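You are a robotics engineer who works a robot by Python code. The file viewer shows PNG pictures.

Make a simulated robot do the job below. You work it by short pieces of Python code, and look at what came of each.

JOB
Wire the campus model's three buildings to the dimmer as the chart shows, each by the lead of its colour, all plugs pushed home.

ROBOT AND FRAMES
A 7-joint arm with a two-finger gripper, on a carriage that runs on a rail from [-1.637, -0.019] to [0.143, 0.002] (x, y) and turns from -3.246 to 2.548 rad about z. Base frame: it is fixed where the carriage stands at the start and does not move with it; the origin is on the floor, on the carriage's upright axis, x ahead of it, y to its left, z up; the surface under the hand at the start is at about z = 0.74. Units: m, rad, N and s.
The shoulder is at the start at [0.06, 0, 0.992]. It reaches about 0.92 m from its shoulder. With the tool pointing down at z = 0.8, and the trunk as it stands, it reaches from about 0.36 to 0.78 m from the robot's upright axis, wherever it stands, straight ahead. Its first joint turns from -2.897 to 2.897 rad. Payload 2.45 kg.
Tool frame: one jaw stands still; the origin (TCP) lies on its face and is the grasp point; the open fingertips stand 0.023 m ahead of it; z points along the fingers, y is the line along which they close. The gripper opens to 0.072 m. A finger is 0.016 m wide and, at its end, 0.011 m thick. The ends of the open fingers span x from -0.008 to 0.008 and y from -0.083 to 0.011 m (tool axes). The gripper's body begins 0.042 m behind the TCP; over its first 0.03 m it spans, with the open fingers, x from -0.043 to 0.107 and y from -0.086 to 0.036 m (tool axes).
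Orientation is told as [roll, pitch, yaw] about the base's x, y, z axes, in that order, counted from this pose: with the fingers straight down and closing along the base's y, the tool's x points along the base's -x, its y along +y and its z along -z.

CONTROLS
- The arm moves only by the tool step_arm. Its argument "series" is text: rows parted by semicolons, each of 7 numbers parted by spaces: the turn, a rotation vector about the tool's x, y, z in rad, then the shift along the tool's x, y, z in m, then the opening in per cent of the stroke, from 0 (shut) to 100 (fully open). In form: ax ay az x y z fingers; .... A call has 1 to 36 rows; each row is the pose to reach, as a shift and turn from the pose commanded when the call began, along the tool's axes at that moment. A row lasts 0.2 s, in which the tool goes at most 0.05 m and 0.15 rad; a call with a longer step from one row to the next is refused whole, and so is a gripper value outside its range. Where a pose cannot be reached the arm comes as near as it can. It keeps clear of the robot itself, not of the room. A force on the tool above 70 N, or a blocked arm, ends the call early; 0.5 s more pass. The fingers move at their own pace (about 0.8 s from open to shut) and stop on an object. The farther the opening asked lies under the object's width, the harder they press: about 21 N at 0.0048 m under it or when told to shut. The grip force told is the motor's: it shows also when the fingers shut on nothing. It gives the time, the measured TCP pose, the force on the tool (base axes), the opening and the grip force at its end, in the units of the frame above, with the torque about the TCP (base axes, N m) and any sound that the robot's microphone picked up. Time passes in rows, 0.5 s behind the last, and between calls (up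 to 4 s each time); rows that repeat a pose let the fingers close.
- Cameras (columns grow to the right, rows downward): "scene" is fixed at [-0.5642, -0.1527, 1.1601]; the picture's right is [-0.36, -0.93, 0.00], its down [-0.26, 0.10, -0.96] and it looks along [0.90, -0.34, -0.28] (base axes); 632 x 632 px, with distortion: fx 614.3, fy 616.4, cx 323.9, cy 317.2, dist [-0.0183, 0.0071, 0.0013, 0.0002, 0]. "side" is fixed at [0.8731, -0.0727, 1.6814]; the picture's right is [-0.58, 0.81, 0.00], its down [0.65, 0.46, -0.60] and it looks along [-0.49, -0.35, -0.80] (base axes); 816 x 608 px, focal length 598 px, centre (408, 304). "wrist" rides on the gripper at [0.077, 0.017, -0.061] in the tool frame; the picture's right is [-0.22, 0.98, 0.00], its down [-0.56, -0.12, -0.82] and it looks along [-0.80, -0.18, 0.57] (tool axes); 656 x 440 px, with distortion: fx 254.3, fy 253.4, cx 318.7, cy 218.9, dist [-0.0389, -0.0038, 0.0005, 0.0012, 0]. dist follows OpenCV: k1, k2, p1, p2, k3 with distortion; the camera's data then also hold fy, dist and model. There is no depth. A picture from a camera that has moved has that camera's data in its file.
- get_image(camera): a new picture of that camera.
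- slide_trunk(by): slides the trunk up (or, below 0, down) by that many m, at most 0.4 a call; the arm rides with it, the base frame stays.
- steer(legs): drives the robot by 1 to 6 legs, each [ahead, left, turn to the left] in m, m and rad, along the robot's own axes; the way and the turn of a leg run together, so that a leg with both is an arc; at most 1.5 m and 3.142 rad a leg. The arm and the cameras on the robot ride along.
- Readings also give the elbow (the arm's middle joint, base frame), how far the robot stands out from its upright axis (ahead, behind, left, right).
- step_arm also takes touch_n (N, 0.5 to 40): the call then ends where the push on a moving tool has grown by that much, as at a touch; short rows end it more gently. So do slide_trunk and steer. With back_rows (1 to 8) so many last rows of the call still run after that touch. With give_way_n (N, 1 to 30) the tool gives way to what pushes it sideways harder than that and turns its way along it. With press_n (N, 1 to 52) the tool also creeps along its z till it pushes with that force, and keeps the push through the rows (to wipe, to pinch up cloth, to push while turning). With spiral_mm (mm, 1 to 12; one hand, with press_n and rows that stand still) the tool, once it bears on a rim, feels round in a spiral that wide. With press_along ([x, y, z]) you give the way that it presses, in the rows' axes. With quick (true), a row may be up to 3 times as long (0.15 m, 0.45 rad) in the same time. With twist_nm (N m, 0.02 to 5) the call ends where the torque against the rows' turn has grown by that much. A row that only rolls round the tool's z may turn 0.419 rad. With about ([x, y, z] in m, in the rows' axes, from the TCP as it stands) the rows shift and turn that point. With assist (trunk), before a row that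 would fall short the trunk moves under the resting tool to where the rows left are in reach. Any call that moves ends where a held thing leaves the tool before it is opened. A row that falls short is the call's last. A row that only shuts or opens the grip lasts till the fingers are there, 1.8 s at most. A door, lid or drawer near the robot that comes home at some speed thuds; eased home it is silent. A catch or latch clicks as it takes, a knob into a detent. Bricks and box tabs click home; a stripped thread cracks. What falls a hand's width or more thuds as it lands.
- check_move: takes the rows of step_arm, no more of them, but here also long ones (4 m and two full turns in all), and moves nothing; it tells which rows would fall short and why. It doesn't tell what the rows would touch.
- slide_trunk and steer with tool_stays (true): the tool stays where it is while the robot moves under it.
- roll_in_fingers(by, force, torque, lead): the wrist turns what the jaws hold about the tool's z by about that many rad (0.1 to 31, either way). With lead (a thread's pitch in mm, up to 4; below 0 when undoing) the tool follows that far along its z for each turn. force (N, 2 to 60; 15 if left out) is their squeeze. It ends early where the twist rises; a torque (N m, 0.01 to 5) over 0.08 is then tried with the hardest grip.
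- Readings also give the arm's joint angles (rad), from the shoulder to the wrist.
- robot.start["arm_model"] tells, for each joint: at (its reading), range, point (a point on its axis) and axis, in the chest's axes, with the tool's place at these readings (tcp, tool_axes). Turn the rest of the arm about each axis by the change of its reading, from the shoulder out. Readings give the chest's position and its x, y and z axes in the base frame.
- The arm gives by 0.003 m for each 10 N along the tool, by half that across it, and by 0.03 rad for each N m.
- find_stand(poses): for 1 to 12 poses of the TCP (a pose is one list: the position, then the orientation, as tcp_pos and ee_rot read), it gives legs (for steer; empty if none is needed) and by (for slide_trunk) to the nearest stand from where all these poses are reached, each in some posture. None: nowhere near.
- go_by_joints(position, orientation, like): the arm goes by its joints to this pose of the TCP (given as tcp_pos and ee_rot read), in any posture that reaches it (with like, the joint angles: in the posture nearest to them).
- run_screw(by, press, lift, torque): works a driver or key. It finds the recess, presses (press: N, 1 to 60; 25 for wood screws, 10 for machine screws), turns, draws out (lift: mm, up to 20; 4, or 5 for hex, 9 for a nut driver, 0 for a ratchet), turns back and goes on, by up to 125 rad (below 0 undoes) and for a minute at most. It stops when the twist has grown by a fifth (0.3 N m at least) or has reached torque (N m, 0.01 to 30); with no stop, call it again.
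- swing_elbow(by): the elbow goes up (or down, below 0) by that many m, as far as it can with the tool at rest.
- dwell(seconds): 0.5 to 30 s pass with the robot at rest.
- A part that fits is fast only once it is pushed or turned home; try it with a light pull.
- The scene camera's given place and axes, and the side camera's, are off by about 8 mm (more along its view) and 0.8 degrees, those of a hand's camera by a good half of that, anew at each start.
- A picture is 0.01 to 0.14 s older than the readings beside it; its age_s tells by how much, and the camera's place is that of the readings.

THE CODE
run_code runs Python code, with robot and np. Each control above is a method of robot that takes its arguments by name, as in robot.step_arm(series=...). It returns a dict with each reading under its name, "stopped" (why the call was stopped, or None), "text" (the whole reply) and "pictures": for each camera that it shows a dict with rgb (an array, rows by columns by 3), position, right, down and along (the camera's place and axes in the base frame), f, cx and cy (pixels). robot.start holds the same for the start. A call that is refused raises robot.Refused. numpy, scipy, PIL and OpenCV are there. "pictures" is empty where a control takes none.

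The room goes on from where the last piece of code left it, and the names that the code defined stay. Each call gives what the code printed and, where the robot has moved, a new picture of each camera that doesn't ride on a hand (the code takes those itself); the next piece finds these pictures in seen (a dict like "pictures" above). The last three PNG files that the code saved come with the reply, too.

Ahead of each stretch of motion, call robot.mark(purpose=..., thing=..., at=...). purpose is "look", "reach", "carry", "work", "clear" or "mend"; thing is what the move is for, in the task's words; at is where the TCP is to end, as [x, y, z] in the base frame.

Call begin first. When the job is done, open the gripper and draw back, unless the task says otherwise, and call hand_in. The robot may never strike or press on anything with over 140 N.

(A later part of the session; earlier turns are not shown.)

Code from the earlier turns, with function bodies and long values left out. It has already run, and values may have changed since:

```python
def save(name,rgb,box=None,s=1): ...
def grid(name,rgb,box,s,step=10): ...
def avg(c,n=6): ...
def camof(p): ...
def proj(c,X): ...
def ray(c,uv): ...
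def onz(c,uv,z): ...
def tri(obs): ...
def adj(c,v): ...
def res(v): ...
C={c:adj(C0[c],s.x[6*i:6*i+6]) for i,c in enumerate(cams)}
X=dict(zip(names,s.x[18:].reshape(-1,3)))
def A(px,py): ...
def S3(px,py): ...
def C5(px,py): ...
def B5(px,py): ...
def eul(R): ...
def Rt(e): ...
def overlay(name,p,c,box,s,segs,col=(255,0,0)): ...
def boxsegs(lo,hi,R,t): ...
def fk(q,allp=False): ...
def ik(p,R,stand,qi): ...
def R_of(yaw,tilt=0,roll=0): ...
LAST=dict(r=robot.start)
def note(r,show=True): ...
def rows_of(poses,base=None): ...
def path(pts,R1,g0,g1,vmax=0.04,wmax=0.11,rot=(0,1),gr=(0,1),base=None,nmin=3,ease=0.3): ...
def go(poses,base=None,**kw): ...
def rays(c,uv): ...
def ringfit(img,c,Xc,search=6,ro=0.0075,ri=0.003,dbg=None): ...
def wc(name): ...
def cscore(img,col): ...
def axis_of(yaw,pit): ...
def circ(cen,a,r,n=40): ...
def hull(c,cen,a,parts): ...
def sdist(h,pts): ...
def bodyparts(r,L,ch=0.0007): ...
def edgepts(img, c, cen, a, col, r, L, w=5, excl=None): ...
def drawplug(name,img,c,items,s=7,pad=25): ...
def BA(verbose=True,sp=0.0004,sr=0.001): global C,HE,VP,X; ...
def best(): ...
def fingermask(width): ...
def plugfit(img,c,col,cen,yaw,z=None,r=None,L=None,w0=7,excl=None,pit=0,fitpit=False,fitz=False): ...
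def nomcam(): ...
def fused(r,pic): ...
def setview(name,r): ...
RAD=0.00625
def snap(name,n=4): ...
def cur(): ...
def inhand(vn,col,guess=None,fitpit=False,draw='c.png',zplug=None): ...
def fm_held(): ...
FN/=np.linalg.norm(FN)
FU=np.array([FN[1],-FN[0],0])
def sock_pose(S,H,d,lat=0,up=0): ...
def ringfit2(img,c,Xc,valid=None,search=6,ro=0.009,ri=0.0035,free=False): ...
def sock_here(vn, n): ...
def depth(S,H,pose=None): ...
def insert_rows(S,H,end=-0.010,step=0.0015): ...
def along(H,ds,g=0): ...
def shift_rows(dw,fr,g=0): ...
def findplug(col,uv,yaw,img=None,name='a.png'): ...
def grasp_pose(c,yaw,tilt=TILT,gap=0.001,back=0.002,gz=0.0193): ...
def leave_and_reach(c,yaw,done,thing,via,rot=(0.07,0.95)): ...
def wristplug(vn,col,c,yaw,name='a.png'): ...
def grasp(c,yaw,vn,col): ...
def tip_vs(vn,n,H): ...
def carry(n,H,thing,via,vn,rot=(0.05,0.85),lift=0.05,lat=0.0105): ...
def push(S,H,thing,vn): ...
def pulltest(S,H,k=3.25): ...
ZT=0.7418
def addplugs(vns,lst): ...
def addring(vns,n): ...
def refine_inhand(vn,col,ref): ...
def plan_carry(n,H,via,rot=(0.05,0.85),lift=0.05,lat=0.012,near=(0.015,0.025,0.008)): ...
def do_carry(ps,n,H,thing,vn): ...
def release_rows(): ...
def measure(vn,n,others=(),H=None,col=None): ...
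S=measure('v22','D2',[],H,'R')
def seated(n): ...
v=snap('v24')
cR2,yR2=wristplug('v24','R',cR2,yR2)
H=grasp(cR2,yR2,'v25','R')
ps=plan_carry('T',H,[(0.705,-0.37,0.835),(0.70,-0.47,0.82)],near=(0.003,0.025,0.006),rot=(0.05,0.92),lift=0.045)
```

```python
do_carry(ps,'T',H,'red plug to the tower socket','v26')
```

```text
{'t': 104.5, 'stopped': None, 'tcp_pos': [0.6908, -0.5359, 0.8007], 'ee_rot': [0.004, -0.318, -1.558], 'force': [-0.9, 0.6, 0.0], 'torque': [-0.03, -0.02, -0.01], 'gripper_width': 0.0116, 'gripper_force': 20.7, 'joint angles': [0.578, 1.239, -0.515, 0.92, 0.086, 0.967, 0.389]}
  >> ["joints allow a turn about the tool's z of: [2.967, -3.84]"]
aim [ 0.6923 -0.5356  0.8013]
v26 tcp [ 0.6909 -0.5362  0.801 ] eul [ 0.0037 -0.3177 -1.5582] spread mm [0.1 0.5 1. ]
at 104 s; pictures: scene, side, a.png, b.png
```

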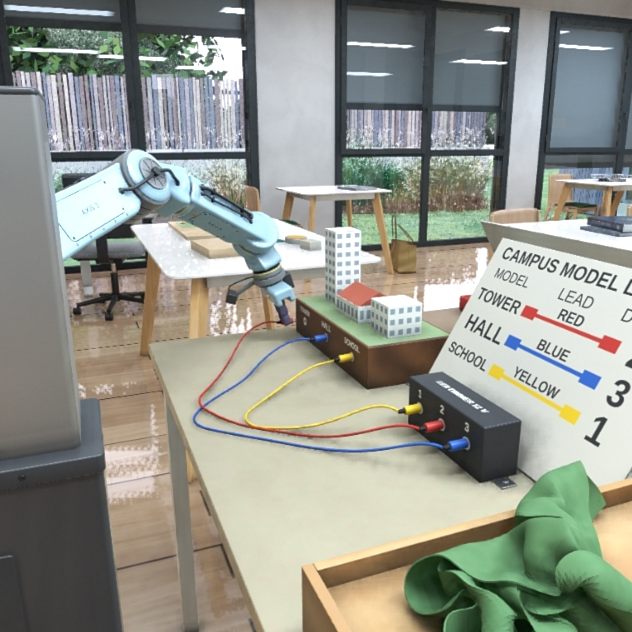

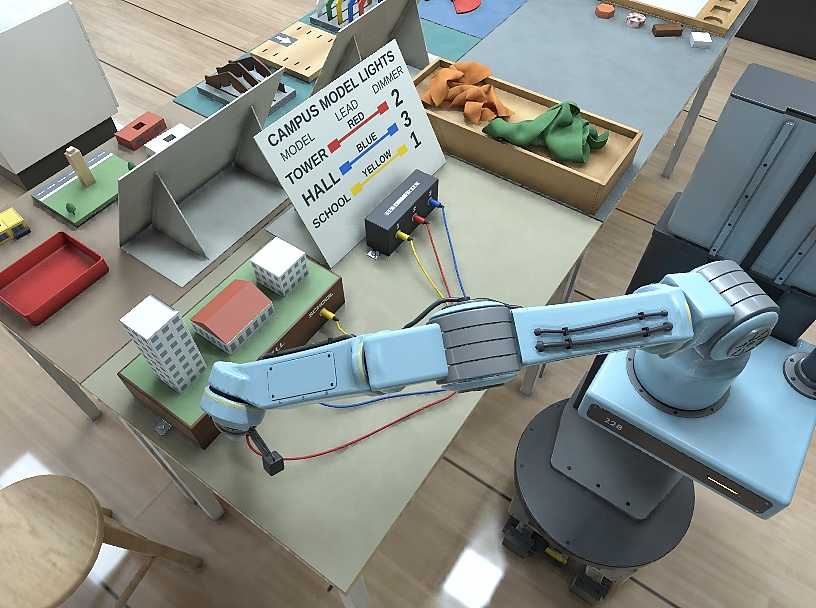

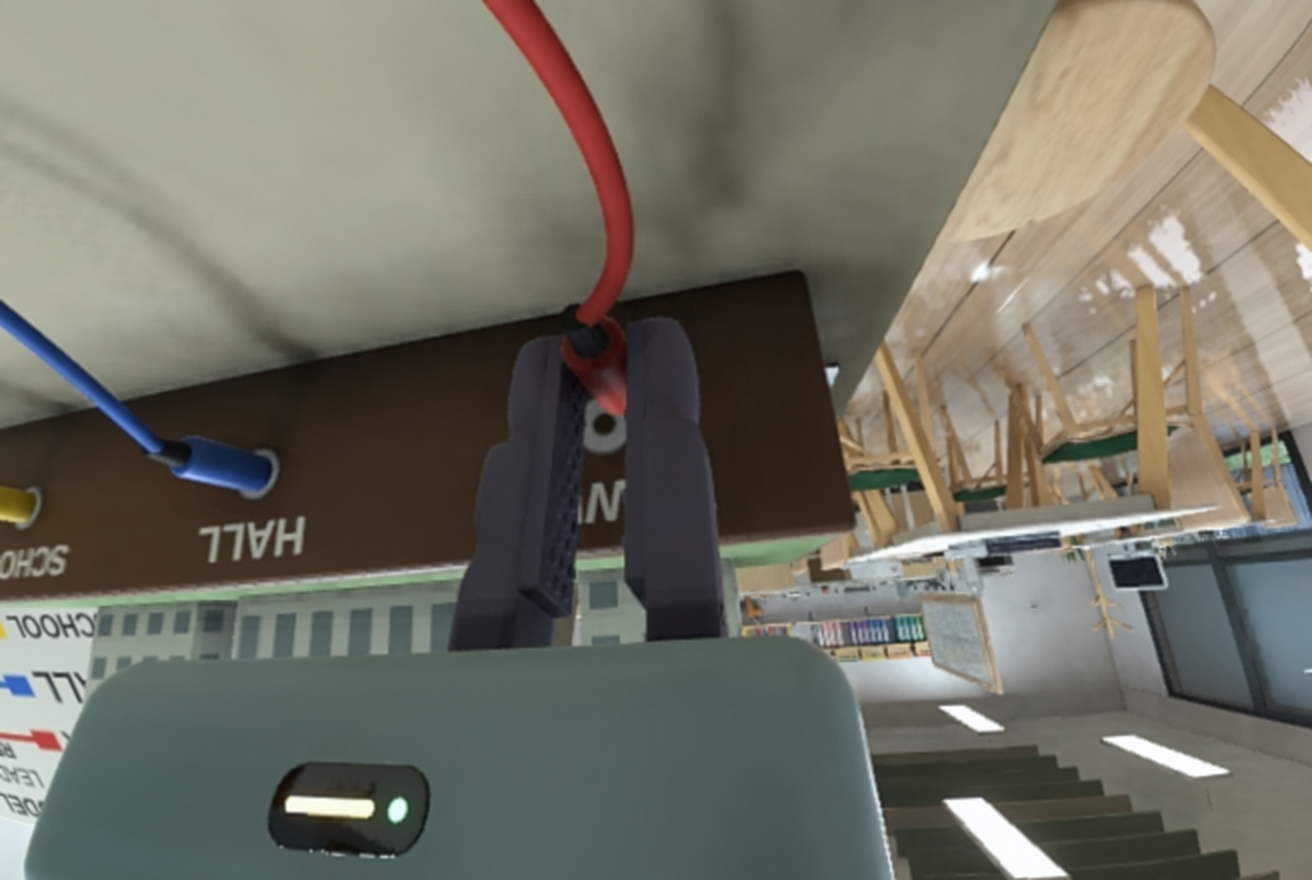

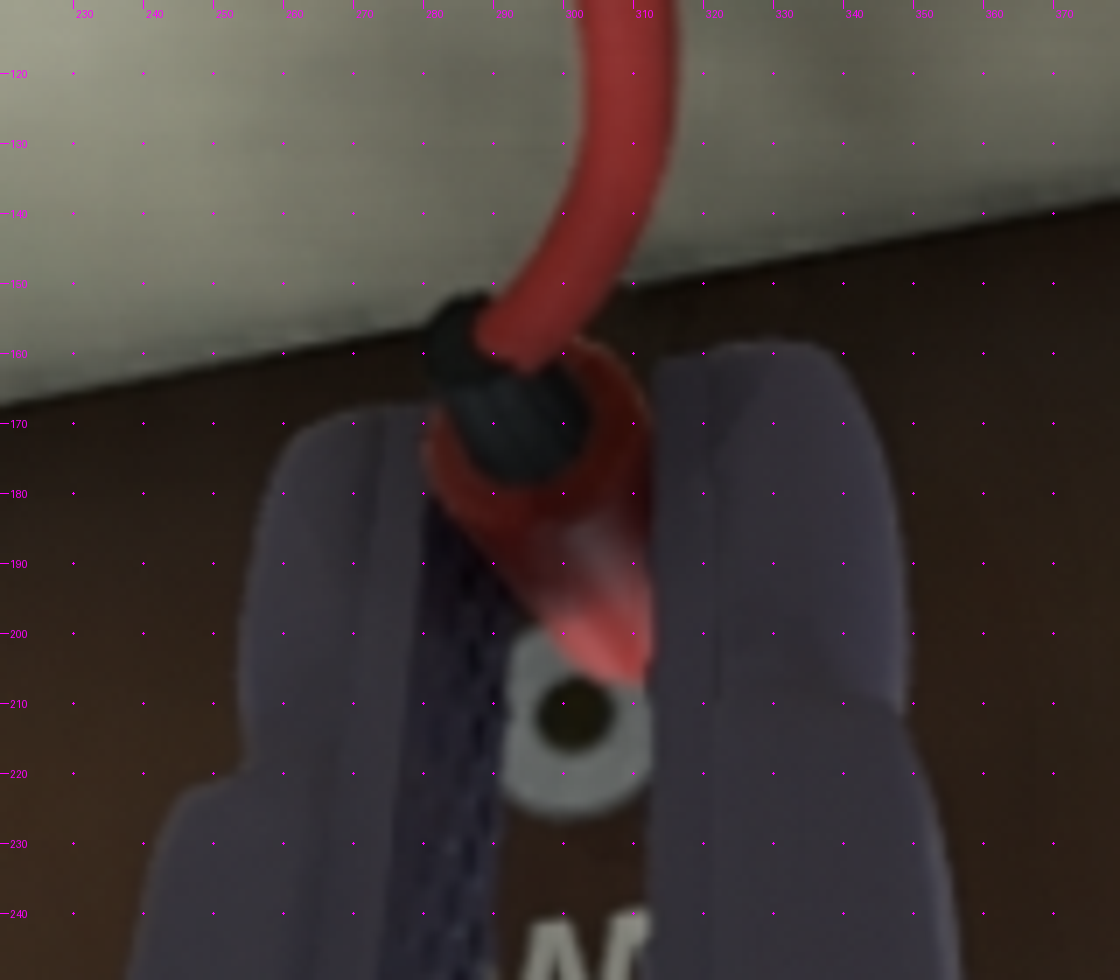

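```python
S=measure('v26','T',[],H,'R')
assert np.linalg.norm(S-X['T'])<0.002
r=push(S,H,'push red plug home in the tower socket','v27')
```

```text
T [301.7526 211.3609] [-0.6621 -0.5941] [0.9453] 0.33
cost 53.53129644386465 448 HE [ 0.0007 -0.0038  0.0017  0.0008  0.0026  0.0032] sd [0.0003 0.0007 0.0004 0.001  0.0011 0.0009] fing [-0.0002 -0.0011 -0.0006]
cam in tool [ 0.0774  0.018  -0.0573]
table 0.7419094712459631
D1 [ 0.1795 -0.5877  0.7829] [0.0003 0.0004 0.0008] 
D2 [ 0.1197 -0.5884  0.7829] [0.0003 0.0004 0.0008] 
D3 [ 0.0598 -0.5891  0.7829] [0.0004 0.0004 0.0008] 
H [ 0.5499 -0.5831  0.7829] [0.0003 0.0004 0.0008] 
S [ 0.4249 -0.5847  0.7827] [0.0004 0.0004 0.0008] 
T [ 0.6746 -0.5815  0.783 ] [0.0003 0.0004 0.0008] 
in hand: centre [-0.0014 -0.006   0.0188] axis [-0.9491 -0.0147  0.3145] tip [-0.0223 -0.0063  0.0257] rms 0.24 59
socket [ 0.6745 -0.5814  0.7827]
tip: lateral 10.8, out 15.1, up 0.8 mm
{'t': 107.4, 'stopped': None, 'tcp_pos': [0.6813, -0.5613, 0.8006], 'ee_rot': [-0.014, -0.313, -1.56], 'force': [-6.6, 14.4, 1.3], 'torque': [0.22, 0.1, -0.18], 'gripper_width': 0.0116, 'gripper_force': 20.7, 'joint angles': [0.637, 1.29, -0.522, 0.794, 0.054, 1.058, 0.354]}
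  >> ["joints allow a turn about the tool's z of: [2.967, -3.665]", 'heard: snap']
v27 tcp [ 0.6809 -0.561   0.8009] eul [-0.013  -0.3122 -1.5597] spread mm [0.4 0.3 0.4]
tip: lateral 0.1, out -9.4, up 0.4 mm
at 107 s; pictures: scene, side, c.png, b.png
```

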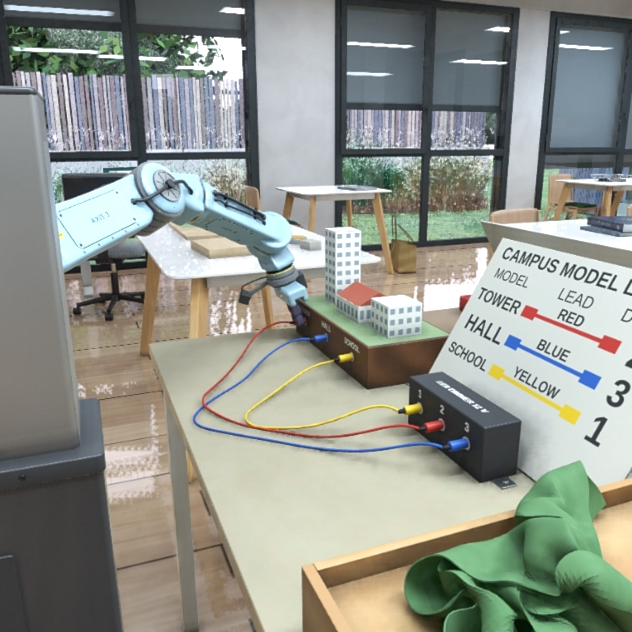

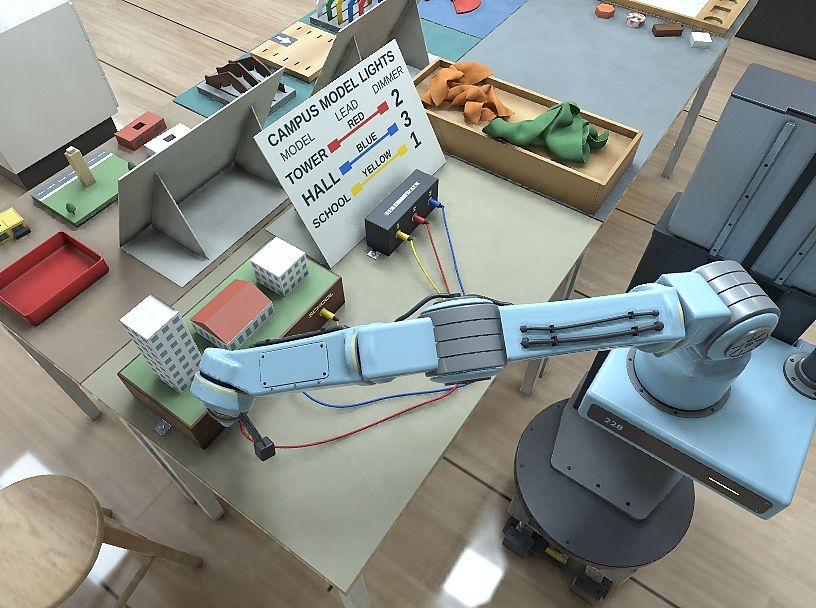

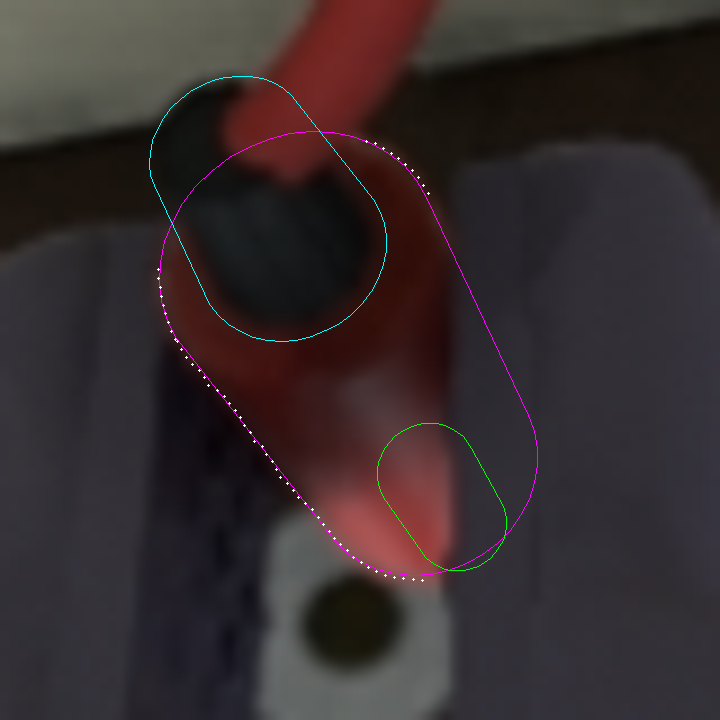

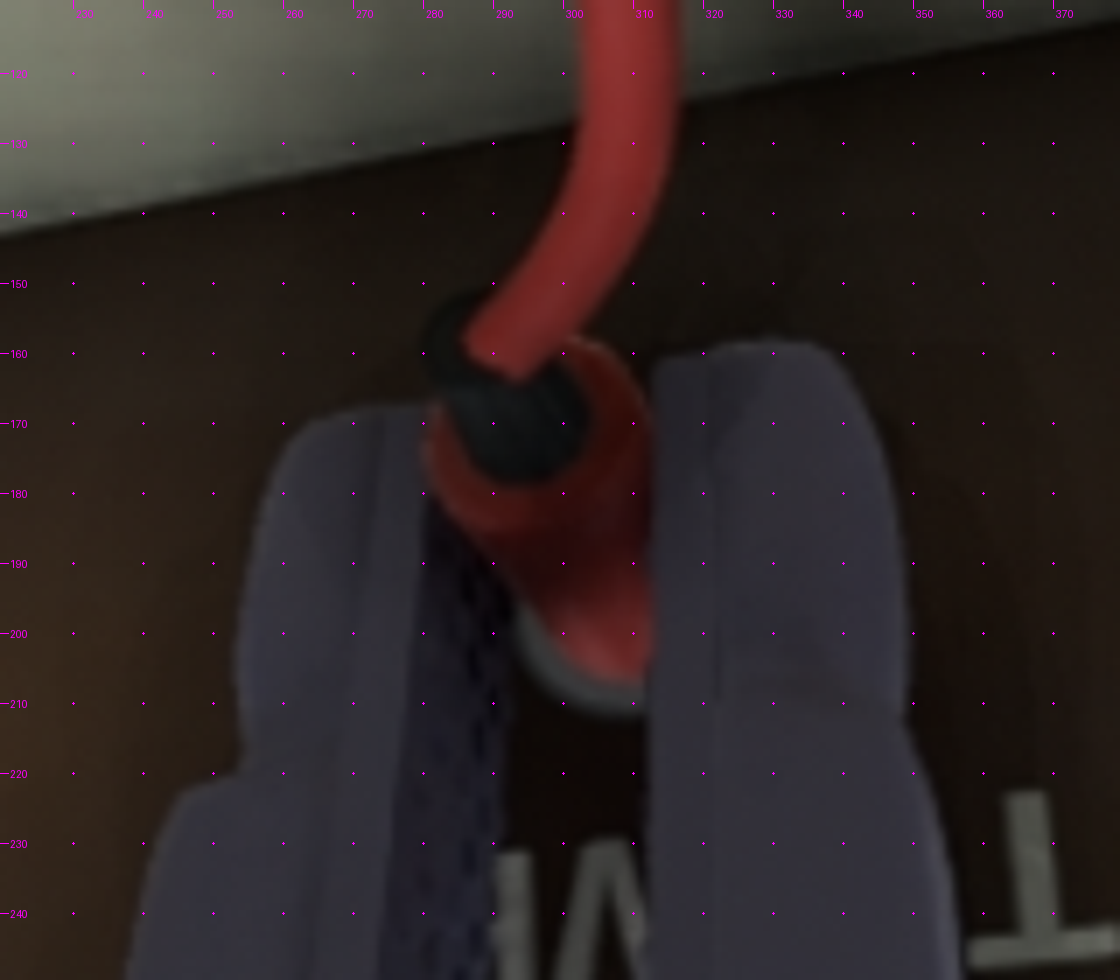

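```python
F=np.array(LAST['r']['force'])
r=note(robot.step_arm(series=shift_rows(FN*(F@FN+3)/2.4*1e-3-FU*0.0005,[0.4,0.8,1,1,1]))); depth(S,H)
```

```text
{'t': 108.6, 'stopped': None, 'tcp_pos': [0.6808, -0.5608, 0.8002], 'ee_rot': [-0.006, -0.33, -1.551], 'force': [2.0, -7.6, -0.9], 'torque': [-0.11, -0.03, 0.08], 'gripper_width': 0.0116, 'gripper_force': 21.2, 'joint angles': [0.625, 1.271, -0.518, 0.841, 0.065, 1.002, 0.361]}
  >> ['mean force: [2.31, -5.5, 0.45]', "joints allow a turn about the tool's z of: [2.967, -3.84]"]
tip: lateral 0.4, out -9.7, up 0.7 mm
at 109 s; pictures: scene, side
```

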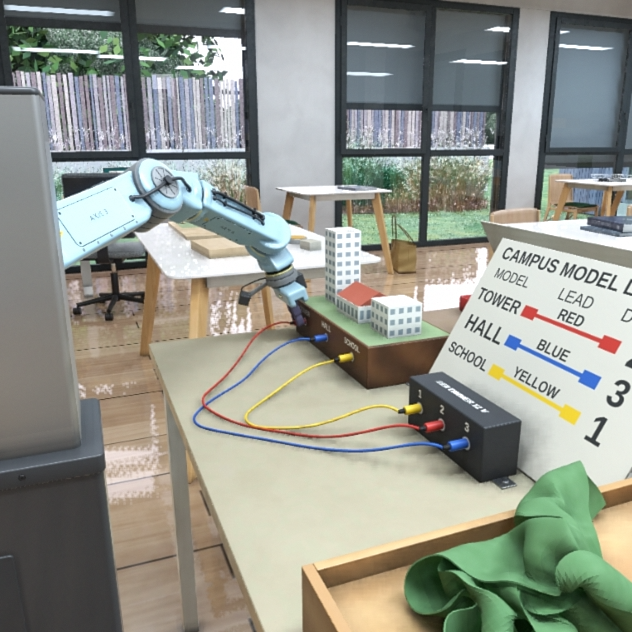

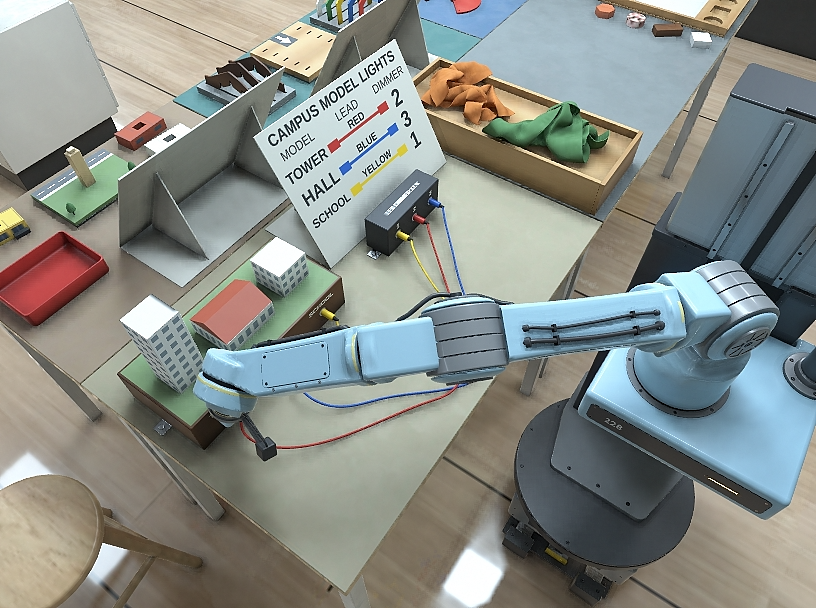

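```python
rel,(q,R)=release_rows(); end=np.array([0.64,-0.42,0.96])
ps=rel+path([q+np.array([0.001,0.008,0.06]),(0.66,-0.47,0.92),end],R,36,100,vmax=0.04,gr=(0.25,0.9),base=(q,R))
t=robot.check_move(series=rows_of(ps))['text']; print(len(ps),t); assert 'every row' in t
robot.mark(purpose='clear',thing='red plug in the tower socket',at=[float(x) for x in end])
go(ps)
sc=avg('scene',8)['rgb']; sd=avg('side',8)['rgb']
drawplug('a.png',sc,C['scene'],[seated(n) for n in ['T','H','S','D1','D2','D3']],s=6,pad=16)
drawplug('b.png',sd,C['side'],[seated(n) for n in ['T','H','S','D1','D2','D3']],s=4,pad=16)
v=snap('v28'); save('c.png',v['rgb'],s=2)
```

```text
10 every row is in reach
{'t': 111.1, 'stopped': None, 'tcp_pos': [0.6406, -0.4182, 0.9595], 'ee_rot': [-0.005, -0.322, -1.558], 'force': [0.7, -0.2, -0.8], 'torque': [0.01, -0.03, -0.01], 'gripper_width': 0.0719, 'gripper_force': 0.0, 'joint angles': [0.318, 0.757, -0.614, 1.492, 0.007, 0.906, 0.419]}
  >> ["joints allow a turn about the tool's z of: [4.189, -4.014]"]
v28 tcp [ 0.6411 -0.4188  0.9595] eul [-0.0055 -0.3219 -1.5566] spread mm [1.5 1.  0.2]
at 111 s; pictures: scene, side, a.png, b.png, c.png
```

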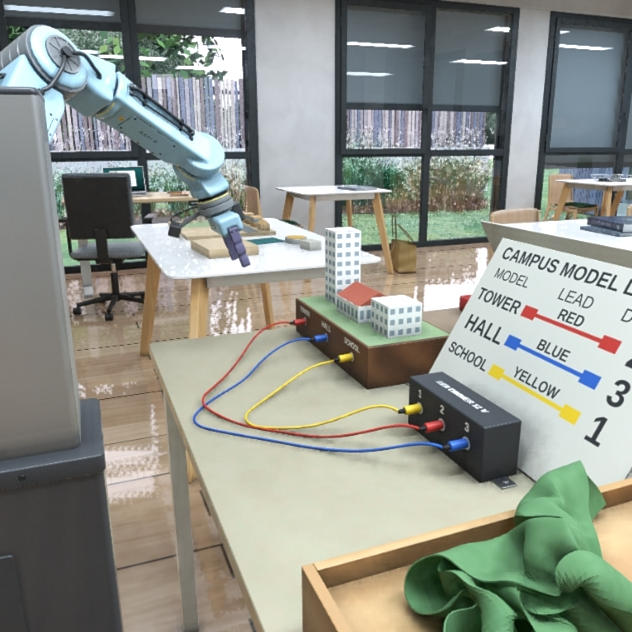

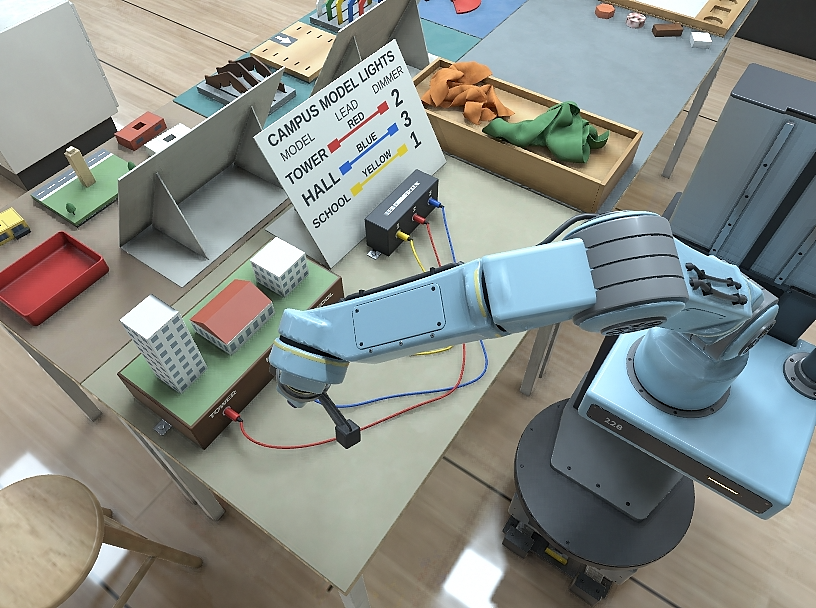

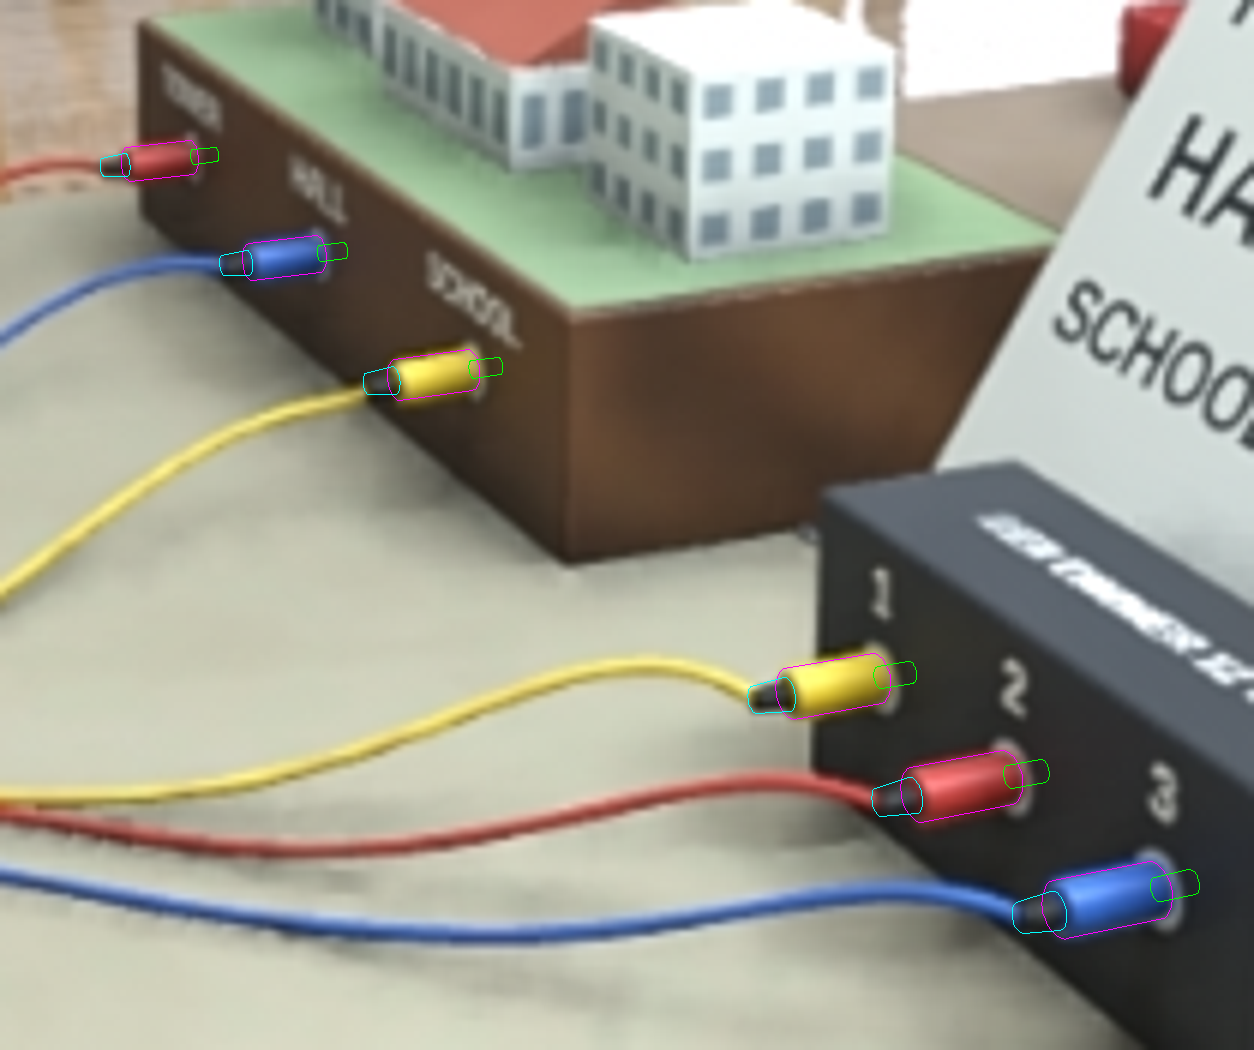

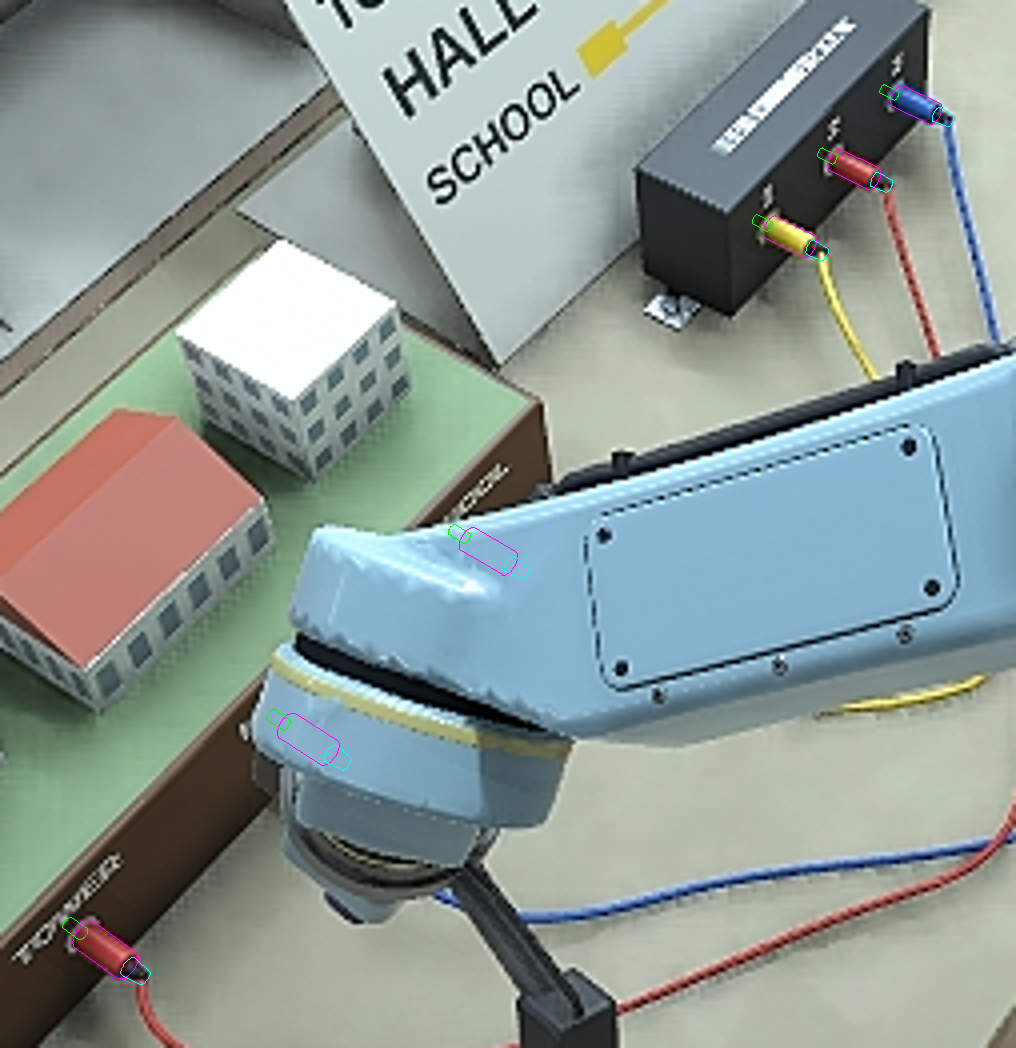

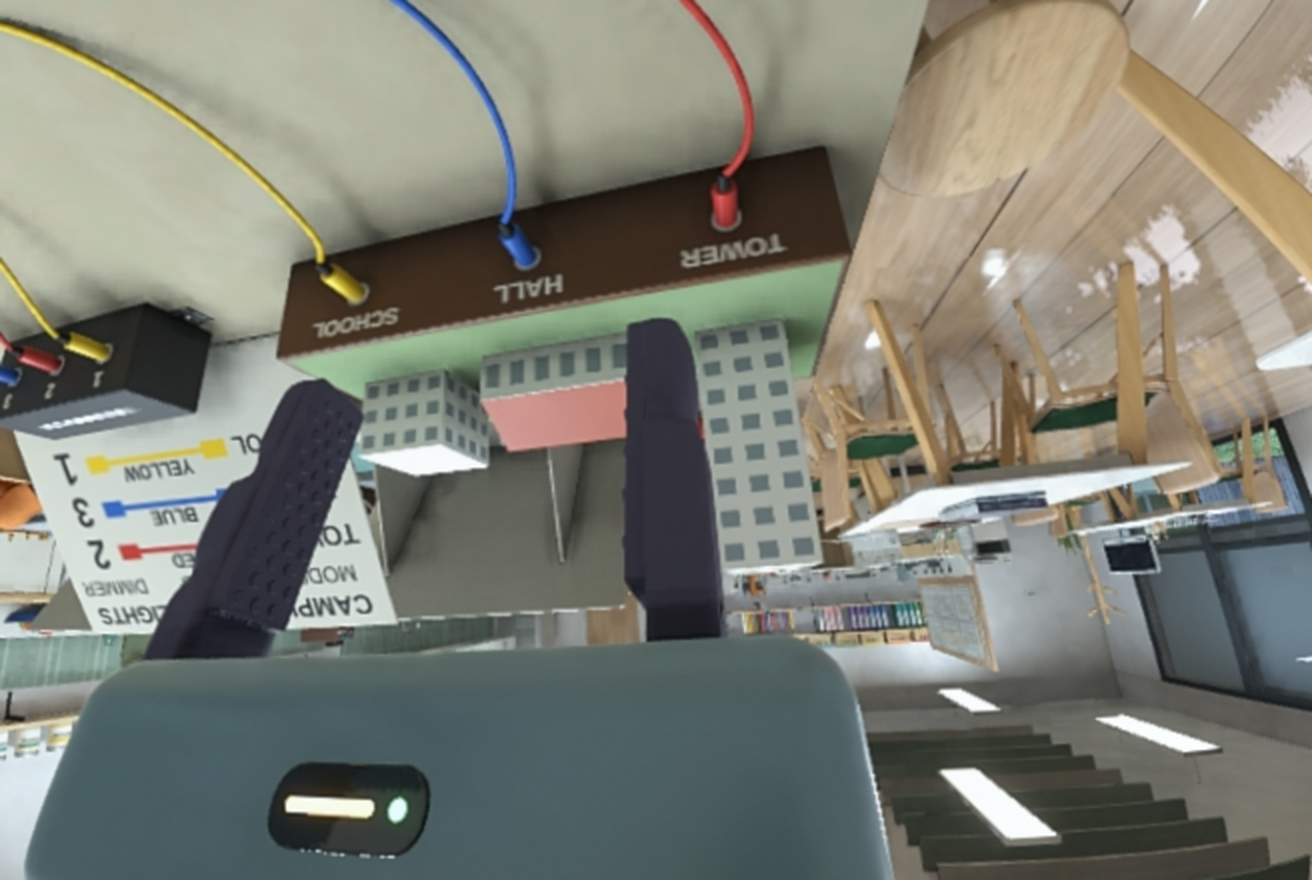

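Request:
hand_in()

```text
Handed in.
```

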